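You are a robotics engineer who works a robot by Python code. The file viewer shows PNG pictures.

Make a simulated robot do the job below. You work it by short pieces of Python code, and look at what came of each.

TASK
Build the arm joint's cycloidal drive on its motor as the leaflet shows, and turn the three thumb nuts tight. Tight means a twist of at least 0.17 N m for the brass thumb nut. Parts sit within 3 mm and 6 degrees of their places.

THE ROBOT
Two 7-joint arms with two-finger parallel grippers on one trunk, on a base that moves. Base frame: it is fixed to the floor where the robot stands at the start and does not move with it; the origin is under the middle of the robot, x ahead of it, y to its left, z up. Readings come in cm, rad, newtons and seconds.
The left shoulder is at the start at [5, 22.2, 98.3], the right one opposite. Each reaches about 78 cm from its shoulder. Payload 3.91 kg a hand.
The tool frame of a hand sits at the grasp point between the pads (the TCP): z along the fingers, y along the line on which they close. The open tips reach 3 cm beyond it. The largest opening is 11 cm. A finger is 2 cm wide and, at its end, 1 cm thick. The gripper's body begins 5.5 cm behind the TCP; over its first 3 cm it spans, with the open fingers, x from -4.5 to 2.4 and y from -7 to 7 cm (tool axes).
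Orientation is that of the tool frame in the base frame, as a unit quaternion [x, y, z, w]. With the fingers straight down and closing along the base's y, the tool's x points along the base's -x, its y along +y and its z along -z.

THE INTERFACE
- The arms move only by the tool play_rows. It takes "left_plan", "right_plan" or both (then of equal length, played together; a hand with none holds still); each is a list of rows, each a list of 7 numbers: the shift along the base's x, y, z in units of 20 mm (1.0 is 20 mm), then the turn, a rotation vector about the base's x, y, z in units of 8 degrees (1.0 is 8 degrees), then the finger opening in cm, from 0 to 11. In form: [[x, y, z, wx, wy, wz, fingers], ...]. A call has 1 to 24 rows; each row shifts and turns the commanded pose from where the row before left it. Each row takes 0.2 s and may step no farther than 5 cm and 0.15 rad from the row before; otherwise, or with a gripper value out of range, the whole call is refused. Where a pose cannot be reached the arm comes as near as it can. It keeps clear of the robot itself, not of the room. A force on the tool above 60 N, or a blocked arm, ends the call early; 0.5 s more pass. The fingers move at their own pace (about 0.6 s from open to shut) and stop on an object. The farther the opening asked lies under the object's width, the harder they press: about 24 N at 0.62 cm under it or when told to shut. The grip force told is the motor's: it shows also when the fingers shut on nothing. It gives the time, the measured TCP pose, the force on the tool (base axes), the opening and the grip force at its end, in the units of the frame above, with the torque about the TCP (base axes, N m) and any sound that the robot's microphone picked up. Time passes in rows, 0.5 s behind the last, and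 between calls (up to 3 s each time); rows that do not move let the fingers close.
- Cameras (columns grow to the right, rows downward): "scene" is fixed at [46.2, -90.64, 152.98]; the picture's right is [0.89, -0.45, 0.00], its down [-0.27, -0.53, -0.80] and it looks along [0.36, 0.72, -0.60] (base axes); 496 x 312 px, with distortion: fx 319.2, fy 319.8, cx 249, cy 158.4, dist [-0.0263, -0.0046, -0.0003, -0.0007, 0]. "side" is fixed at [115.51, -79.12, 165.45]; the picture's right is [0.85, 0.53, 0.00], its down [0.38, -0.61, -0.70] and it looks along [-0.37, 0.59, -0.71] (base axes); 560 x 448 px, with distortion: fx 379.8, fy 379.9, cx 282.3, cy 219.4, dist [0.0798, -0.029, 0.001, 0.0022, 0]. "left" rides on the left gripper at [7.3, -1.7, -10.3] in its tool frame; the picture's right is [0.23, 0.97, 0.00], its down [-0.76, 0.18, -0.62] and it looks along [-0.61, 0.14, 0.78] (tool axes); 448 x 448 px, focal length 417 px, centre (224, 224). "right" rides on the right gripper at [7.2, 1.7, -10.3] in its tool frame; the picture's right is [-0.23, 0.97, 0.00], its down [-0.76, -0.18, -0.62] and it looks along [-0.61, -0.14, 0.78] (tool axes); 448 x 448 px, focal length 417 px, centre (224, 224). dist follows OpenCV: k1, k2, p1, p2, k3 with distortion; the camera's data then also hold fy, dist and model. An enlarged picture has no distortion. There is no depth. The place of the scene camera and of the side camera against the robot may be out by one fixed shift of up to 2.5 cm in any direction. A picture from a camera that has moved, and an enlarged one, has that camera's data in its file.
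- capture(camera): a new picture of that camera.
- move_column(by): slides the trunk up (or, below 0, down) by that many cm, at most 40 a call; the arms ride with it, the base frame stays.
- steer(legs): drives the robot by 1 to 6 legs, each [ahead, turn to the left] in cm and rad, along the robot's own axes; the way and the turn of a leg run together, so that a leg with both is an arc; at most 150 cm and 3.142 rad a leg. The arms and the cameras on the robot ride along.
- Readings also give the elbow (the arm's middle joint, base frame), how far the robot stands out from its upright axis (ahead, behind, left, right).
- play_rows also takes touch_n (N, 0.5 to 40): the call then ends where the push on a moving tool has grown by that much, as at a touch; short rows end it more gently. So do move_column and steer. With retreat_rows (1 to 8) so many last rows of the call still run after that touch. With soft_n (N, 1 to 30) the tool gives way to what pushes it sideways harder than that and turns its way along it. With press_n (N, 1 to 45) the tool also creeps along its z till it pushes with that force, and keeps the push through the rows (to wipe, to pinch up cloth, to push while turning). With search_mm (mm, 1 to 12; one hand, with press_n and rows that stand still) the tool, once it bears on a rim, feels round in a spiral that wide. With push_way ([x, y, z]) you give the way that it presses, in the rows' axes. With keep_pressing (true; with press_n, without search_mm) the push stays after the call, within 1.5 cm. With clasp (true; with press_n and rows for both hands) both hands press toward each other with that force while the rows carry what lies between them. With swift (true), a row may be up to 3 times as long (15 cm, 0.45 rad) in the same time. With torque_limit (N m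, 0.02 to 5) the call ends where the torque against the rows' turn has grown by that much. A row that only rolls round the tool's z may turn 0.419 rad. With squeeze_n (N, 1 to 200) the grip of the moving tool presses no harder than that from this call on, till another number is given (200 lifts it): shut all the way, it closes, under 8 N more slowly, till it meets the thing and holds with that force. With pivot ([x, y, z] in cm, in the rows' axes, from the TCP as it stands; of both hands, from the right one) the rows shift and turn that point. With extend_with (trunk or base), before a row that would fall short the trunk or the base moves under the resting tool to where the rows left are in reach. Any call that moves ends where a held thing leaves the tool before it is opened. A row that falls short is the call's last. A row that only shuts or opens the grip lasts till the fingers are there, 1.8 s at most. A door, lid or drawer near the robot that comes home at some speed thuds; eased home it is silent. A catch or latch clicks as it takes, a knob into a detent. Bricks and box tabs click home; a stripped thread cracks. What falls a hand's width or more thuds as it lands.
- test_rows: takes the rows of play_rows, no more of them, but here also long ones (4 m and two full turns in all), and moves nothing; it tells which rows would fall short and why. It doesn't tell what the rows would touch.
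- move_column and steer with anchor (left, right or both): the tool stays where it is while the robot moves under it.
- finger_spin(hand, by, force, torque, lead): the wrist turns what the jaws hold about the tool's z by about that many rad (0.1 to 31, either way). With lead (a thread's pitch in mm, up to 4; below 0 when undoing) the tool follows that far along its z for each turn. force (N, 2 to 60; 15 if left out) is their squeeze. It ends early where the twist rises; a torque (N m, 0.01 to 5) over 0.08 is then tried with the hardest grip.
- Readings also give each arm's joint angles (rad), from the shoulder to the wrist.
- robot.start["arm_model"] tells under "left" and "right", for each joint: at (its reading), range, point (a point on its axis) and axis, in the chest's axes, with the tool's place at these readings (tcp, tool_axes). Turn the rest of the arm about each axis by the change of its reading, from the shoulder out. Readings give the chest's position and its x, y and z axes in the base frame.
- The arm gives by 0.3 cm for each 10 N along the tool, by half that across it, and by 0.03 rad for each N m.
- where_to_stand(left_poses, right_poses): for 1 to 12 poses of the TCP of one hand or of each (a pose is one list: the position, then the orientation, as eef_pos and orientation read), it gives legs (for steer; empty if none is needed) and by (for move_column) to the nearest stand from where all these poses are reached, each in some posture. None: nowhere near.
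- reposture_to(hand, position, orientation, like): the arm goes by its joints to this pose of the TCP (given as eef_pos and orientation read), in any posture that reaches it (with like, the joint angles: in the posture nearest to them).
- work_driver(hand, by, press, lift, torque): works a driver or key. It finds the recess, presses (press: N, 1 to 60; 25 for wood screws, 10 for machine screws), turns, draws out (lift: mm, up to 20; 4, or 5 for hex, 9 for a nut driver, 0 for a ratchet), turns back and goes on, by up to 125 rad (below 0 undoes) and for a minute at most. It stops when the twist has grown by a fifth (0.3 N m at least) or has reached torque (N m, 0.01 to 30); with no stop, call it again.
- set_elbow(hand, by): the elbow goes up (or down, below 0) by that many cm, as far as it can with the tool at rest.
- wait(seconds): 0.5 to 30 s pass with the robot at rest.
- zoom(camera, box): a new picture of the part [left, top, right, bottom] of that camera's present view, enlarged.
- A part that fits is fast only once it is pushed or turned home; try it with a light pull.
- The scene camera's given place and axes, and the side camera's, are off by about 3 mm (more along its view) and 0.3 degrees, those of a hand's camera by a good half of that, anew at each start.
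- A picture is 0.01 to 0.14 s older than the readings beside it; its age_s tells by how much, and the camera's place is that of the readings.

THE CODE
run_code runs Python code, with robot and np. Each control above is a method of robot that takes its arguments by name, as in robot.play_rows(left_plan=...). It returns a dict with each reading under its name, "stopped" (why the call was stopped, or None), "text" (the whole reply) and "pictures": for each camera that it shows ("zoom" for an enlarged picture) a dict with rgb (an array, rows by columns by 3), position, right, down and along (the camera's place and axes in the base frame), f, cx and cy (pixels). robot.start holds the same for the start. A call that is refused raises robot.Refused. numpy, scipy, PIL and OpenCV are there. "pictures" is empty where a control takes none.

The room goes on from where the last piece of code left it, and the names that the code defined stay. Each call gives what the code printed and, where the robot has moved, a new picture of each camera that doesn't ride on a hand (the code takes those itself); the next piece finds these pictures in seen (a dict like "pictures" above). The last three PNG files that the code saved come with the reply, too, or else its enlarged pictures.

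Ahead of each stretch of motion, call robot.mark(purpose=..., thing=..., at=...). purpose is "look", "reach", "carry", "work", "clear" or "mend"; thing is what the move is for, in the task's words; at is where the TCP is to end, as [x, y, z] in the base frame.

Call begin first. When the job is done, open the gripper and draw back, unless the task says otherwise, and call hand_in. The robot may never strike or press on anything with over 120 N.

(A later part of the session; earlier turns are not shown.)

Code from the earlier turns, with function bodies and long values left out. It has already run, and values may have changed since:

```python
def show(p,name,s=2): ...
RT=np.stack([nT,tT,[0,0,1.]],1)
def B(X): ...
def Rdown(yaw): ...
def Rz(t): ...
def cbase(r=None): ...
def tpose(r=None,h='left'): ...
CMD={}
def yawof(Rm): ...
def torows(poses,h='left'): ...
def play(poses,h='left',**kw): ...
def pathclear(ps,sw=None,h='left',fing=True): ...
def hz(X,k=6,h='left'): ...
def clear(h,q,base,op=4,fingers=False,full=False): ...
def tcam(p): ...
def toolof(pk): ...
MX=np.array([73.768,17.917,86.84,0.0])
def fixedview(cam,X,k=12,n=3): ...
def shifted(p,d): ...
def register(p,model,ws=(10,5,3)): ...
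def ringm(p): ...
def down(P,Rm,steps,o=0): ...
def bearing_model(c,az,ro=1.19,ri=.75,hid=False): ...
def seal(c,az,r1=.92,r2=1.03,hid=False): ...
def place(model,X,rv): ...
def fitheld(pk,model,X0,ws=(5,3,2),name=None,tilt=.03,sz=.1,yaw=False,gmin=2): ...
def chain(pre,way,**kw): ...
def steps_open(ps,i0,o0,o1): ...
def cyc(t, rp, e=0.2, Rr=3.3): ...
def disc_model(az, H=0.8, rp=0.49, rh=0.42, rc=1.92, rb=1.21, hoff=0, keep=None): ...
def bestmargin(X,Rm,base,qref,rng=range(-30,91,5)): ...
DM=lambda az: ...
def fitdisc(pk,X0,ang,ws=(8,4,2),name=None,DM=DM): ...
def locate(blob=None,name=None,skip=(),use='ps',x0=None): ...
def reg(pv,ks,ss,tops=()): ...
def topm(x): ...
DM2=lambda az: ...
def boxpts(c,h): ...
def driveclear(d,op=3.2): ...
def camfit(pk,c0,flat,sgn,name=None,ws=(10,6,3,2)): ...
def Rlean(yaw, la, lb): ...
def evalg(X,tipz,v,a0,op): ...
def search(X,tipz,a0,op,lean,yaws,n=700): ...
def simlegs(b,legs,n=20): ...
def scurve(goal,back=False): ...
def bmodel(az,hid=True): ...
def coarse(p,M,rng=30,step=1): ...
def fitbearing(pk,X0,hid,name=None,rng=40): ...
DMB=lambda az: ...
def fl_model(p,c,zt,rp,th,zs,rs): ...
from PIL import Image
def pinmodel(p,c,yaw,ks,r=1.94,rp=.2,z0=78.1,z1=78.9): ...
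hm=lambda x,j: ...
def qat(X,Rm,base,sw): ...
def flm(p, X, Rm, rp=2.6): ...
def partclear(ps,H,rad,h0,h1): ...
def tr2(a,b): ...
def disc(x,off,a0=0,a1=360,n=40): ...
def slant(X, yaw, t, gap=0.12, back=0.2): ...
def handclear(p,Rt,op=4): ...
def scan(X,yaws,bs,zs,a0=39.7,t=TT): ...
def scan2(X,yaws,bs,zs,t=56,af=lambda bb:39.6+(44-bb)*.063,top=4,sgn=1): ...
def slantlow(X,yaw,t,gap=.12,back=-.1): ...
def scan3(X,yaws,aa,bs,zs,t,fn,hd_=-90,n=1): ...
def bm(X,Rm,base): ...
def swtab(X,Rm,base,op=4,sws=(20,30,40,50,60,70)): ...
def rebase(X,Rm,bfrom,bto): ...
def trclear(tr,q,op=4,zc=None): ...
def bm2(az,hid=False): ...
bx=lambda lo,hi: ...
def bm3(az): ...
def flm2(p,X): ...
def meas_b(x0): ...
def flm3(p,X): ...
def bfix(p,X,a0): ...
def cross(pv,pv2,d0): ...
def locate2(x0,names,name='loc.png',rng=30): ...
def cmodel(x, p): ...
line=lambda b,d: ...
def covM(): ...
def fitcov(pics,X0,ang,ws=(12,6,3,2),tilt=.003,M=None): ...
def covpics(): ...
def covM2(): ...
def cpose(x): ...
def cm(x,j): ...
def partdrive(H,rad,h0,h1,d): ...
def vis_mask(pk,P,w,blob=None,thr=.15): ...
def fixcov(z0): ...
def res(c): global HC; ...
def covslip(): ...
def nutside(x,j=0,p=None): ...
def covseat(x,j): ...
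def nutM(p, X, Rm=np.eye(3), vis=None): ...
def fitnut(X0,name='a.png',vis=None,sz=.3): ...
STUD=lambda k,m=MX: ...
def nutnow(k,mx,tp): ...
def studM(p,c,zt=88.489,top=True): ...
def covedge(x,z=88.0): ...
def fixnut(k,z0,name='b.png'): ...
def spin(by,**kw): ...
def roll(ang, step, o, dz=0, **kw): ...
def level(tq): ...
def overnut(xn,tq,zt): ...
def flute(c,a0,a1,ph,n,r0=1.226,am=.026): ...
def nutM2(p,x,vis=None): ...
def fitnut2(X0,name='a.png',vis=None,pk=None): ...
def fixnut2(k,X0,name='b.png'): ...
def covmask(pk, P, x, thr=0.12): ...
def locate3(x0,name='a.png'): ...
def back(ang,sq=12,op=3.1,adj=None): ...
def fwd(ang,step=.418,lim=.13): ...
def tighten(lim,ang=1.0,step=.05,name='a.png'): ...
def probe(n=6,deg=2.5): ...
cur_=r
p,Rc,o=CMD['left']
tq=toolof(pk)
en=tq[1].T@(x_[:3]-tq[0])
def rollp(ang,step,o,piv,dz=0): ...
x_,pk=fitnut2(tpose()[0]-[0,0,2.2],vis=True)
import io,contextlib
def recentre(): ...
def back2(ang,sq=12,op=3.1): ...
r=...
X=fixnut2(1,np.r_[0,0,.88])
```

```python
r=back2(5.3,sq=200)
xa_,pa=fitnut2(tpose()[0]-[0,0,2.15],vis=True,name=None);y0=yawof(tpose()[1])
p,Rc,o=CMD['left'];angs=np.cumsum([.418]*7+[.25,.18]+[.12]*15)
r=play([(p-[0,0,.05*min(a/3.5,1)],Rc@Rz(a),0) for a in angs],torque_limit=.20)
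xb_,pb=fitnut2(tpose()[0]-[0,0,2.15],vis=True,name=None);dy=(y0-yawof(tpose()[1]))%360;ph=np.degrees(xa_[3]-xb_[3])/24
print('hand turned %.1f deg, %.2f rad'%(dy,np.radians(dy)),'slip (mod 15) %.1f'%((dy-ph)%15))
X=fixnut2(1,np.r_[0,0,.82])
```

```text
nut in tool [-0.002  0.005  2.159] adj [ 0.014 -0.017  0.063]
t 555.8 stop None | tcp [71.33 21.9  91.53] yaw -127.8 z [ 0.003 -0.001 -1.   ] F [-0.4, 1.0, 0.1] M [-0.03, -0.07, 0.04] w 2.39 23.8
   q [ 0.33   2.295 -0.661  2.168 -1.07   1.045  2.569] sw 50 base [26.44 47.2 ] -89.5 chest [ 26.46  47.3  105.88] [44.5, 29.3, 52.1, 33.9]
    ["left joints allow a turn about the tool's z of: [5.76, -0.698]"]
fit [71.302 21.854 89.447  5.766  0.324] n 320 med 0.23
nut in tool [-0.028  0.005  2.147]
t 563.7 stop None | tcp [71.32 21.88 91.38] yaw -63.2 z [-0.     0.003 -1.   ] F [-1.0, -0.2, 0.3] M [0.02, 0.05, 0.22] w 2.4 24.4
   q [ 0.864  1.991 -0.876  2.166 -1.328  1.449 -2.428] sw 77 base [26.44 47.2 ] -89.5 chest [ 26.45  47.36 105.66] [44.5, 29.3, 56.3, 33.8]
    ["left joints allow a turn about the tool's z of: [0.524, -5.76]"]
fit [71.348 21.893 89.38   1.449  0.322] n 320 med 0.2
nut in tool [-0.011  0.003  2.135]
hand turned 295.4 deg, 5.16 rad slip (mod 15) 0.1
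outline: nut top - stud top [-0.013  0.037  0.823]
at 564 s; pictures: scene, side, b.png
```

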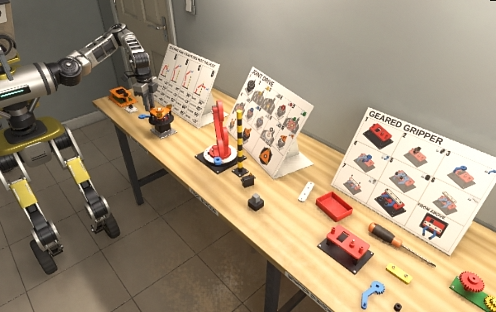

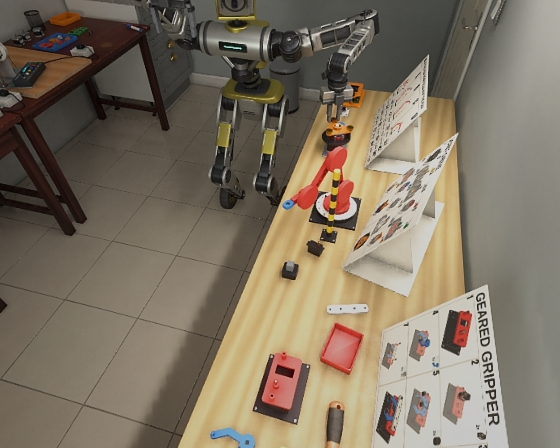

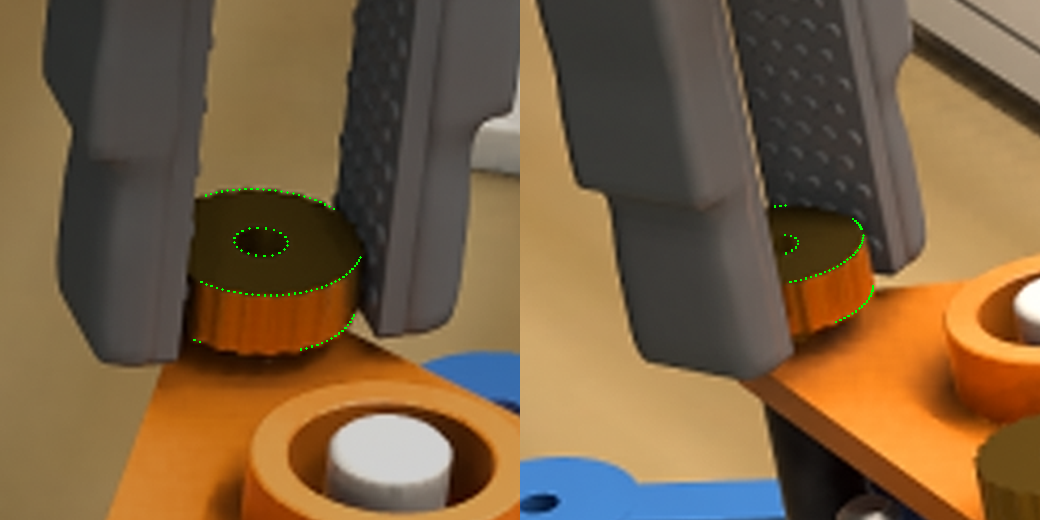

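```python
r=probe(4,3.0)
Image.fromarray(seen['scene']['rgb']).save('scene.png')
```

```text
yaw -65.9 Mz 0.22 w 2.4 nut 0.0 None
yaw -69.2 Mz 0.17 w 2.4 nut 2.7 None
yaw -72.0 Mz 0.22 w 2.36 nut 5.0 None
yaw -75.0 Mz 0.21 w 2.36 nut 7.2 None
at 565 s; pictures: scene, side, scene.png
```

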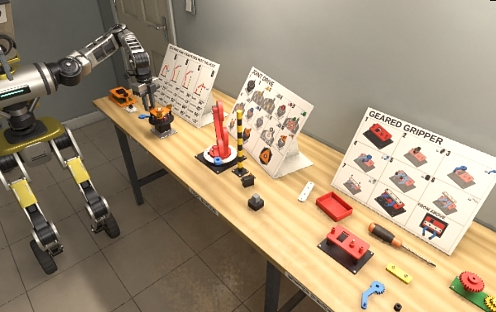

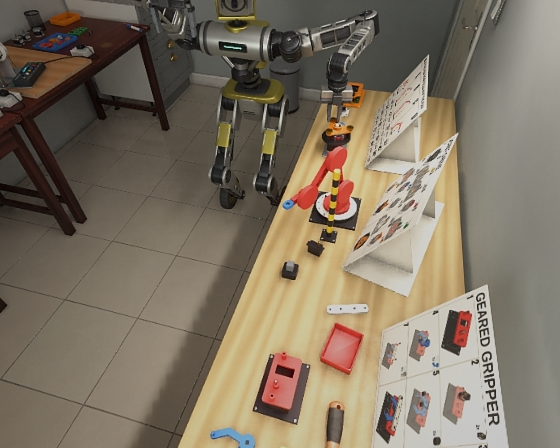

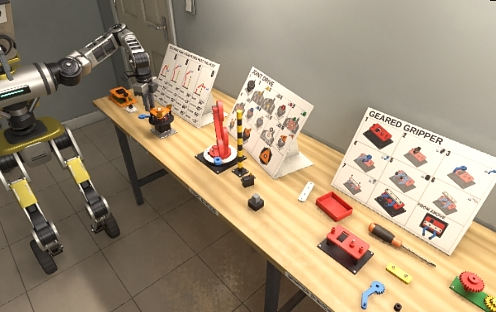

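```python
r=probe(5,3.2)
print(cur_['left_joint angles'])
Image.fromarray(seen['scene']['rgb']).save('scene.png')
```

```text
yaw -78.3 Mz 0.19 w 2.36 nut 0.0 None
yaw -81.5 Mz 0.2 w 2.37 nut 2.1 None
yaw -84.9 Mz 0.17 w 2.42 nut 2.5 None
yaw -88.0 Mz 0.19 w 2.42 nut 3.0 None
yaw -91.3 Mz 0.11 w 2.42 nut 3.2 None
[0.89, 1.983, -0.894, 2.164, -1.335, 1.463, -2.916]
at 568 s; pictures: scene, side, scene.png
```

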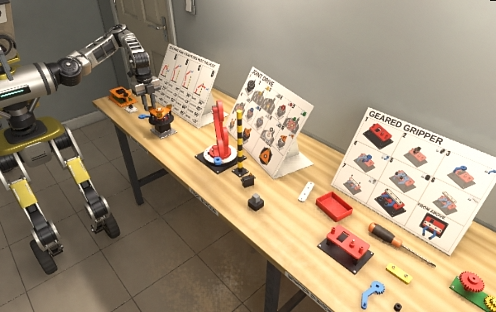

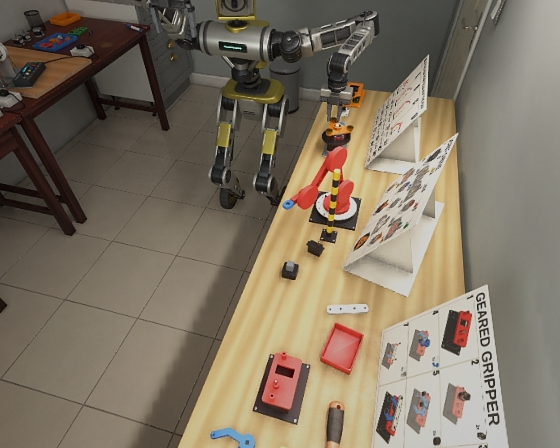

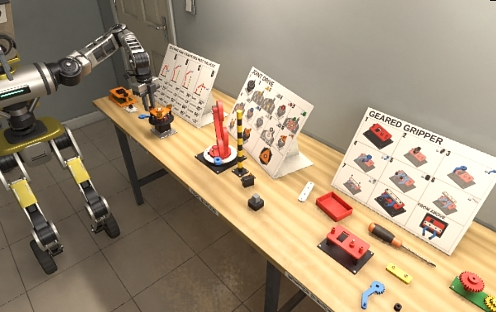

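```python
ph3=fitnut2(tpose()[0]-[0,0,2.15],vis=True,name=None)[0][3]
p,Rc,o=CMD['left'];XE=np.array([66.5,23.5,101.5])
ps=chain([(p,Rc,3.2)],[(p+[0,0,2.6],Rc,3.2),(p+[-1.5,.5,6.5],Rdown(-78),3.2),(XE,Rdown(-55),3.2)],vmax=3.0,wmax=.14);ps=steps_open(ps,4,3.2,8.0)
pathclear(ps,(65,78));t=robot.test_rows(left_plan=torows(ps));print(t['text'],[np.round(a[0],1).tolist() for a in ps])
robot.mark(purpose='clear',thing='third brass thumb nut',at=[float(v) for v in B(XE)])
if t['text'].startswith('every'):
    r=play(ps)
    show(tcam(hz(B(np.r_[MX[:2],88.5]),1.7)),'a.png',2)
    pv=fixedview('side',np.r_[MX[:2],87],k=12,n=4);show(pv,'b.png',2)
    pv2=fixedview('scene',np.r_[MX[:2],87],k=12,n=4);show(pv2,'c.png',2)
```

```text
fit [71.336 21.821 89.301  1.401  0.324] n 320 med 0.23
nut in tool [-0.027  0.004  2.156]
{65: (15.5, 'fing:P', 0.01), 78: (15.5, 'fing:P', 0.08)}
every row is in reach [[71.4, 21.8, 91.7], [71.4, 21.8, 92.8], [71.3, 21.8, 94.7], [70.6, 22.0, 96.8], [69.7, 22.3, 98.5], [68.8, 22.6, 99.7], [67.8, 23.0, 100.8], [66.9, 23.3, 101.3], [66.5, 23.5, 101.5]]
t 570.5 stop None | tcp [ 66.43  23.66 101.25] yaw -55.1 z [-0.005  0.003 -1.   ] F [0.4, 0.9, 0.0] M [0.01, -0.03, -0.03] w 8.02 0.0
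   q [ 0.89   1.97  -0.482  2.215 -1.093  1.761 -2.114] sw 89 base [26.44 47.2 ] -89.5 chest [ 26.48  47.29 105.87] [44.5, 29.3, 57.0, 33.9]
    ["left joints allow a turn about the tool's z of: [0.873, -5.411]"]
at 570 s; pictures: scene, side, a.png, b.png, c.png
```

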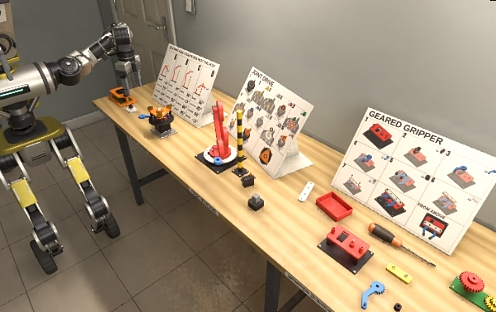

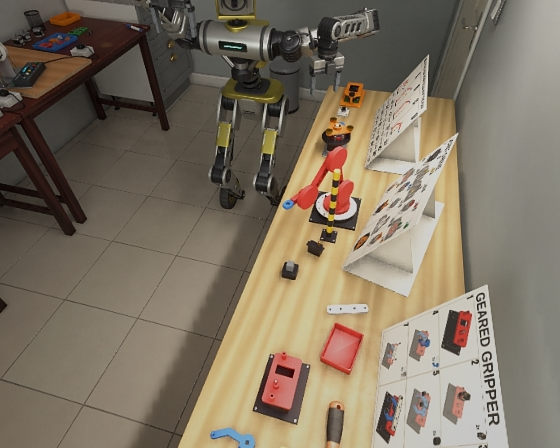

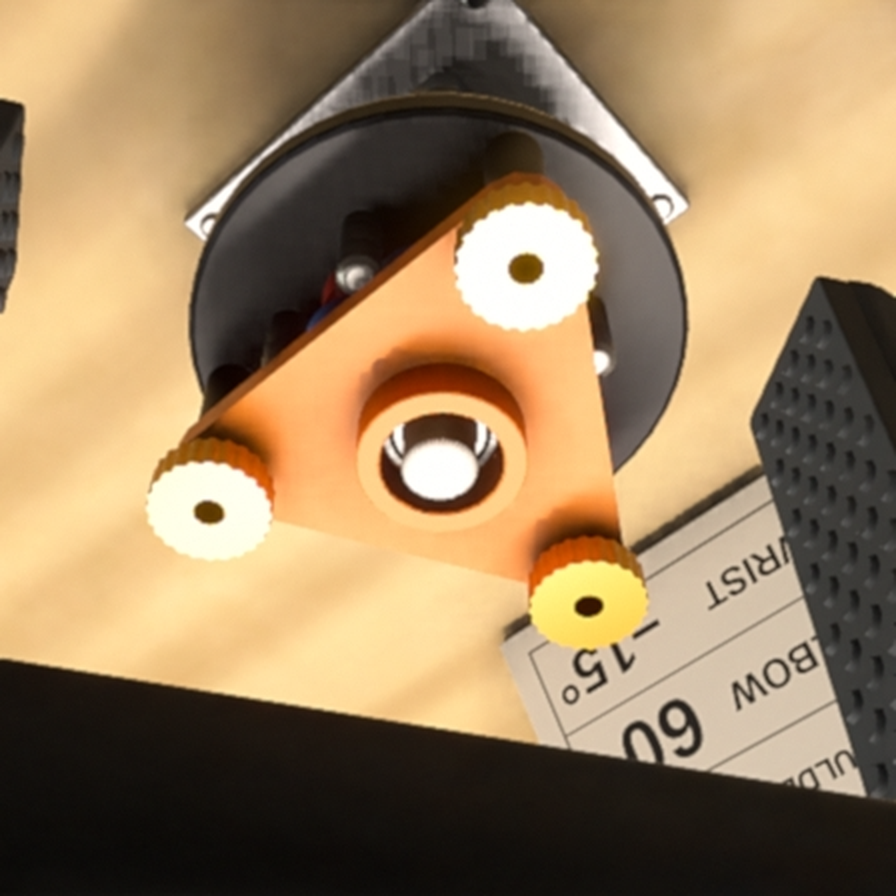

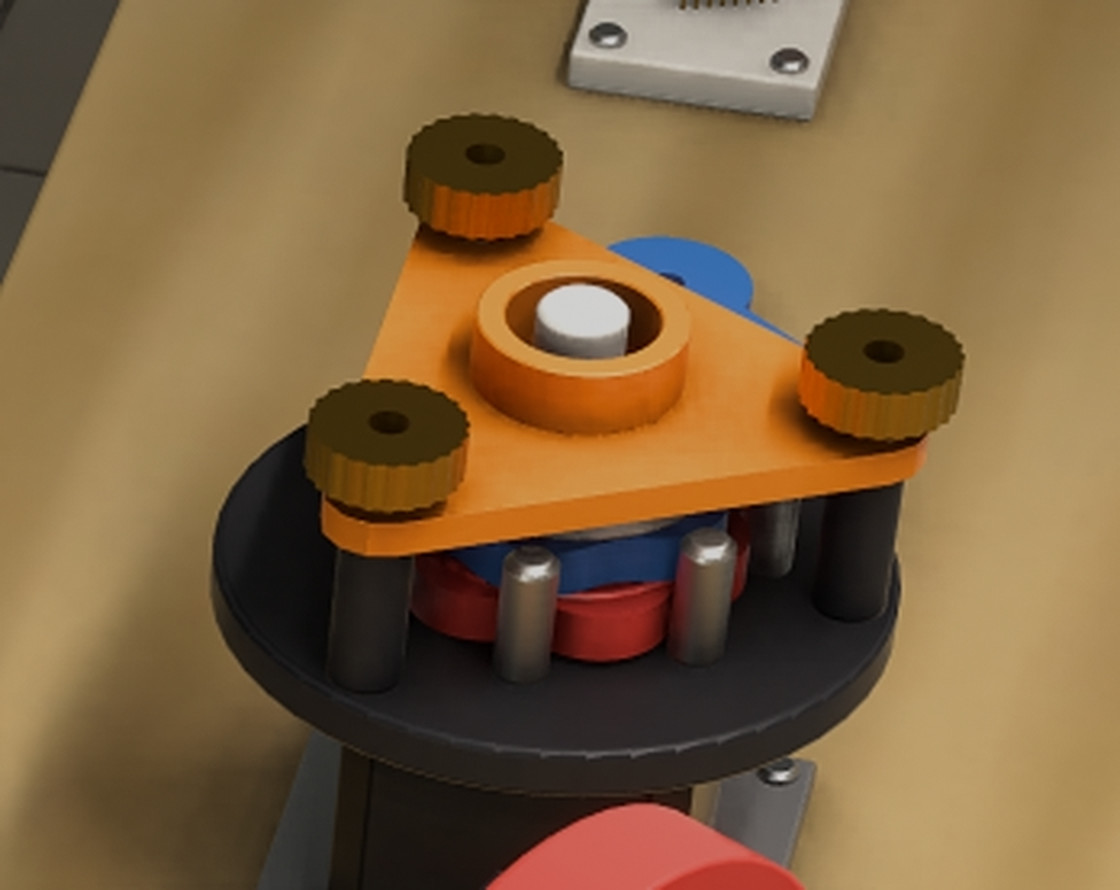

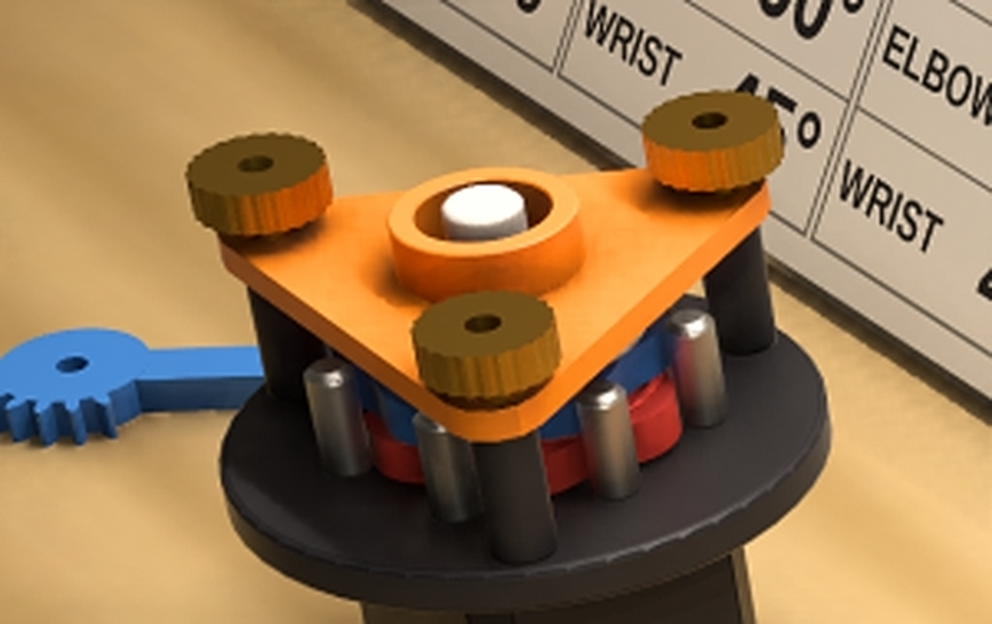

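```python
from PIL import Image
import numpy as np
a = robot.capture(camera="scene")
b = robot.capture(camera="side")
c = robot.capture(camera="left")
s0 = robot.start['pictures']
def up(im, k=2):
    return Image.fromarray(np.asarray(im).astype(np.uint8)).resize((im.shape[1]*k, im.shape[0]*k), Image.LANCZOS)
A0 = up(s0['scene']['rgb']); A1 = up(a['pictures']['scene']['rgb'])
W = Image.new('RGB', (A0.width, A0.height*2)); W.paste(A0,(0,0)); W.paste(A1,(0,A0.height)); W.save('final_scene.png')
B0 = up(s0['side']['rgb']); B1 = up(b['pictures']['side']['rgb'])
W = Image.new('RGB', (B0.width*2, B0.height)); W.paste(B0,(0,0)); W.paste(B1,(B0.width,0)); W.save('final_side.png')
up(c['pictures']['left']['rgb']).save('final_left.png')
print(c['text'][:1500])
try:
    for k,ph in ((2,5.593),(0,3.865),(1,1.401)):
        print(k, ph, fitnut2(np.r_[STUD(k)[:2],89.35],name=None))
except Exception as e:
    print('err', e)
```

```text
taken
fit [71.26  13.795 89.46   5.661  0.315] n 320 med 0.13
nut in tool [-10.881  -1.678  11.844]
2 5.593 (array([71.26 , 13.795, 89.46 ,  5.661,  0.315]), {'position': array([ 61.093,  28.586, 111.529]), 'right': array([ 0.667,  0.745, -0.001]), 'down': array([ 0.585, -0.523,  0.619]), 'along': array([ 0.461, -0.414, -0.785]), 'f': 2086.9, 'cx': 522.5, 'cy': 236.5, 'age_s': 0.048, 'rgb': array([[[254, 216, 152],
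        [255, 217, 153],
        [253, 215, 151],
        ...,
        [255, 194, 123],
        [255, 196, 124],
        [253, 195, 124]],

       [[254, 216, 152],
        [253, 215, 151],
        [254, 215, 151],
        ...,
        [255, 195, 125],
        [255, 197, 127],
        [254, 196, 126]],

       [[253, 214, 151],
        [255, 216, 153],
        [255, 216, 152],
        ...,
        [255, 194, 126],
        [254, 194, 125],
        [254, 194, 125]],

       ...,

       [[252, 210, 147],
        [253, 211, 148],
        [254, 213, 149],
        ...,
        [255, 231, 166],
        [255, 229, 165],
        [255, 228, 163]],

       [[251, 210, 146],
        [253, 212, 148],
        [252, 211, 147],
        ...,
        [254, 229, 165],
        [255, 229, 165],
        [255, 228, 163]],

       [[252, 211, 147],
        [252, 211, 147],
        [252, 211, 147],
        ...,
        [254, 228, 164],
        [255, 229, 165],
        [254, 227, 162]]], shape=(448, 448, 3), dtype=uint8)})
fit [78.303 17.852 89.411  3.926  0.315] n 320 med 0.13
nut in tool [-11.572   6.42   11.87 ]
0 3.865 (array([78.303, 17.852, 89.411,  3.926,  0.315]), {'position': array([ 61.093,  28.586, 111.529]), 'right': array([ 0.667,  0.745, -0.001]), 'down': array([ 0.585, -0.523,  0.619]), 'along': array([ 0.461, -0.414, -0.785]), 'f': 2086.9, 'cx': -30.0, 'cy': 97.0, 'age_s': 0.048, 'rgb': array([[[220, 204, 190],
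        [220, 204, 190],
        [225, 210, 195],
        ...,
        [225, 190, 137],
        [226, 191, 137],
        [226, 192, 138]],

       [[238, 226, 214],
        [237, 226, 213],
        [238, 227, 213],
        ...,
        [224, 189, 136],
        [226, 192, 138],
        [226, 191, 138]],

       [[243, 234, 225],
        [243, 235, 224],
        [243, 234, 222],
        ...,
        [223, 188, 134],
        [225, 191, 137],
        [226, 191, 137]],

       ...,

       [[ 27,  20,  13],
        [ 28,  22,  14],
        [ 29,  21,  14],
        ...,
        [189, 174, 155],
        [172, 157, 139],
        [153, 139, 122]],

       [[ 29,  21,  14],
        [ 27,  20,  12],
        [ 28,  21,  14],
        ...,
        [154, 141, 123],
        [132, 119, 102],
        [116, 103,  88]],

       [[ 29,  22,  14],
        [ 28,  20,  13],
        [ 28,  20,  13],
        ...,
        [116, 103,  87],
        [105,  94,  79],
        [104,  93,  79]]], shape=(448, 448, 3), dtype=uint8)})
fit [71.252 21.907 89.443  1.42   0.318] n 320 med 0.14
nut in tool [-4.216  2.947 11.882]
1 1.401 (array([71.252, 21.907, 89.443,  1.42 ,  0.318]), {'position': array([ 61.093,  28.586, 111.529]), 'right': array([ 0.667,  0.745, -0.001]), 'down': array([ 0.585, -0.523,  0.619]), 'along': array([ 0.461, -0.414, -0.785]), 'f': 2086.9, 'cx': 59.0, 'cy': 591.5, 'age_s': 0.048, 'rgb': array([[[ 36,  27,  15],
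        [ 36,  28,  15],
        [ 35,  26,  15],
        ...,
        [157, 129,  91],
        [159, 131,  93],
        [160, 131,  92]],

       [[ 36,  27,  15],
        [ 36,  27,  15],
        [ 36,  27,  15],
        ...,
        [156, 129,  91],
        [157, 130,  92],
        [159, 132,  93]],

       [[ 34,  25,  14],
        [ 33,  25,  13],
        [ 34,  25,  14],
        ...,
        [155, 128,  90],
        [154, 127,  89],
        [156, 128,  91]],

       ...,

       [[176,  89,  16],
        [182,  93,  19],
        [183,  92,  18],
        ...,
        [197, 161, 113],
        [197, 162, 114],
        [197, 162, 114]],

       [[184,  95,  18],
        [183,  92,  17],
        [183,  92,  19],
        ...,
        [198, 162, 113],
        [197, 161, 114],
        [197, 162, 115]],

       [[183,  92,  14],
        [181,  90,  15],
        [191, 100,  28],
        ...,
        [197, 162, 113],
        [197, 162, 114],
        [197, 162, 114]]], shape=(448, 448, 3), dtype=uint8)})
at 570 s; pictures: final_scene.png, final_left.png
```

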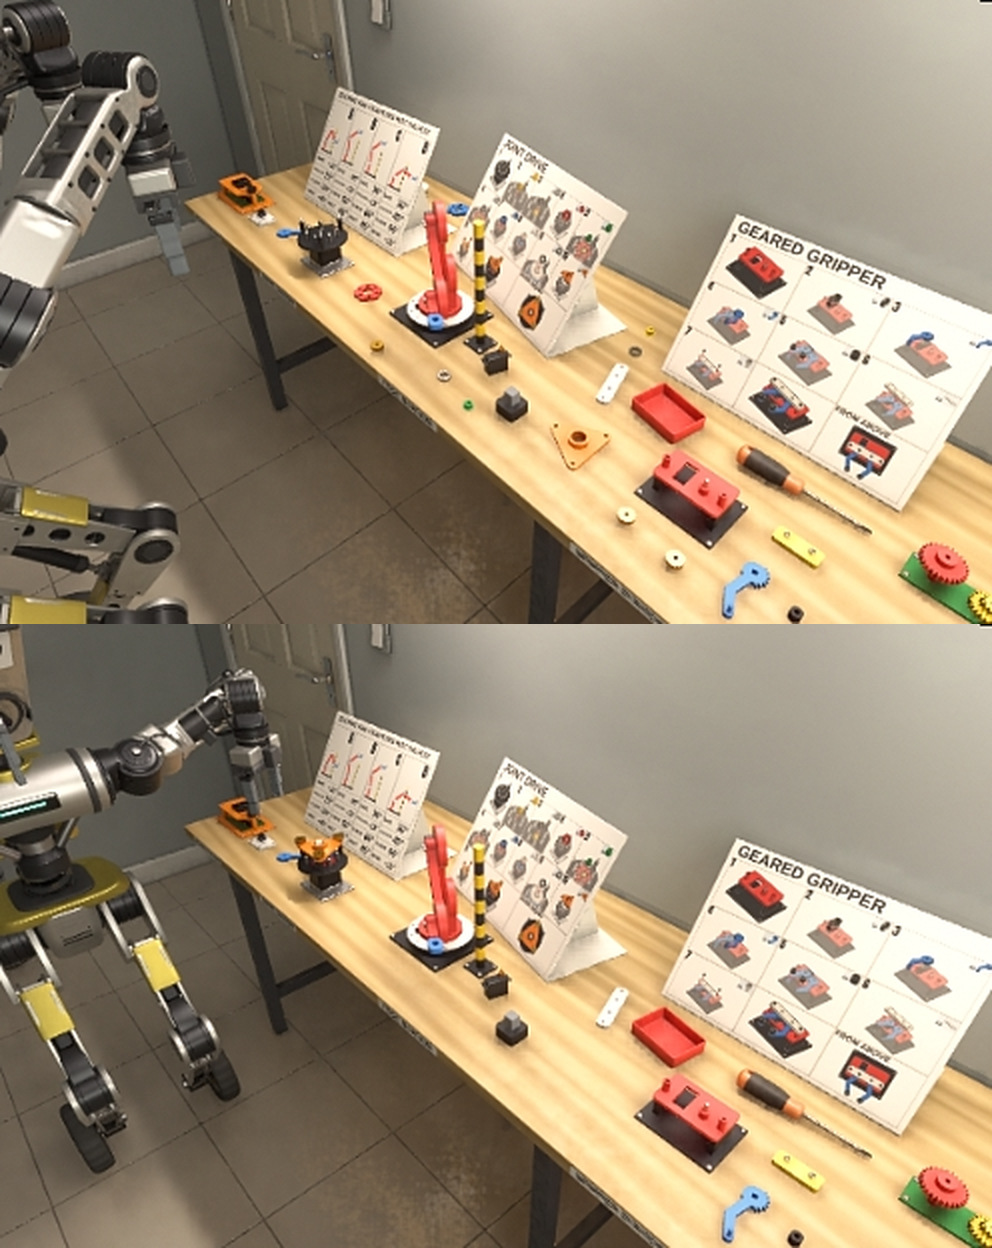

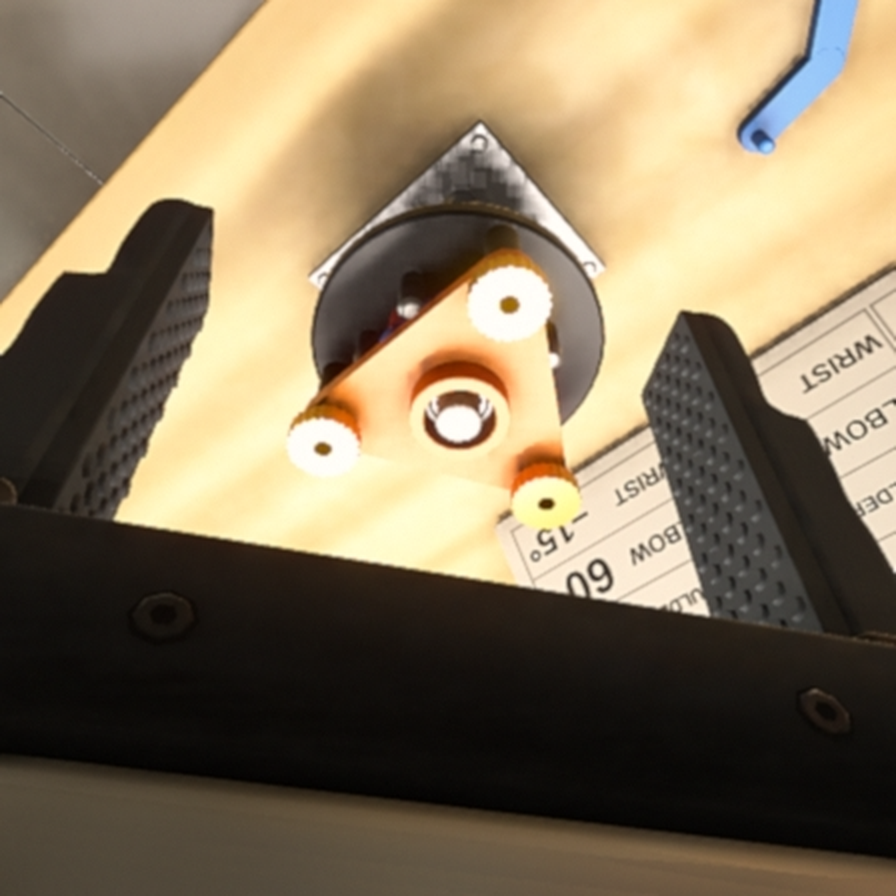

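```python
B0 = up(s0['side']['rgb'],1); B1 = up(b['pictures']['side']['rgb'],1)
W = Image.new('RGB', (B0.width*2, B0.height)); W.paste(B0,(0,0)); W.paste(B1,(B0.width,0)); W=W.resize((int(W.width*1.4),int(W.height*1.4)),Image.LANCZOS); W.save('final_side2.png')
```

```text
at 570 s; pictures: final_side2.png
```

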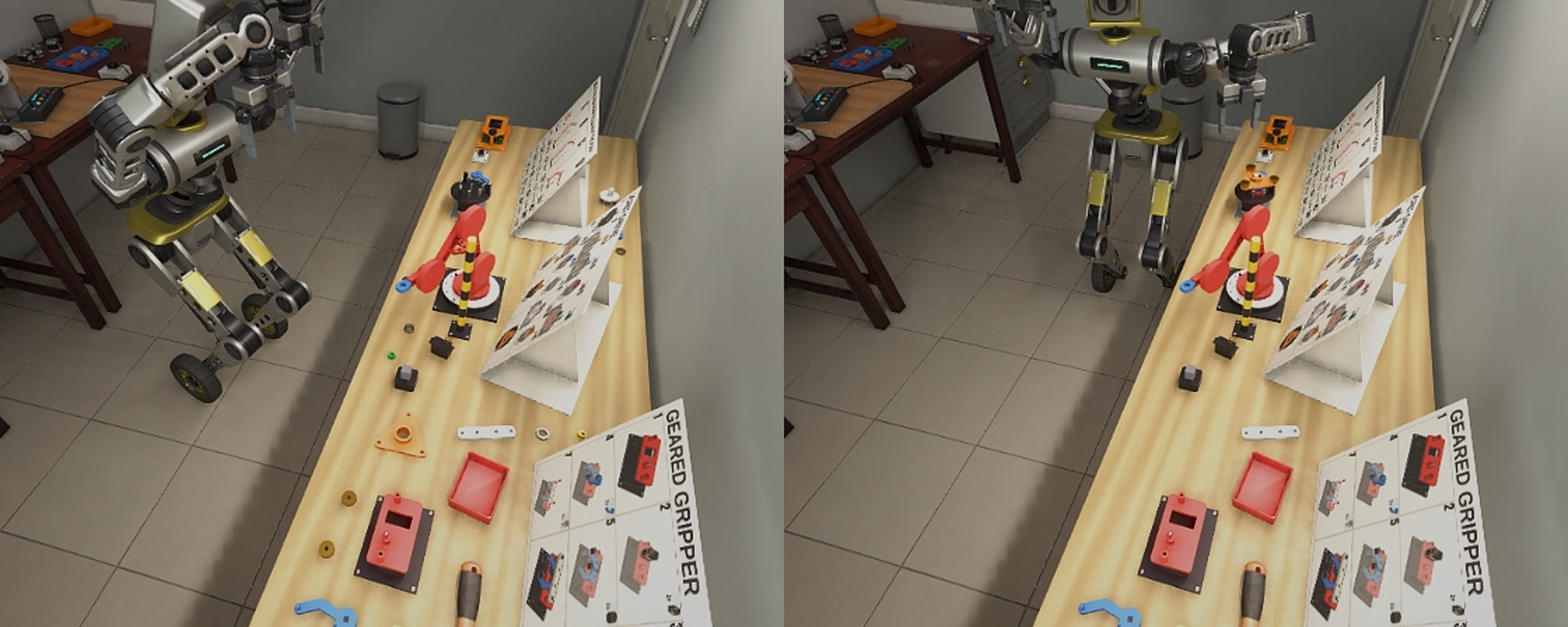

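Request:
hand_in()

```text
Handed in.
```

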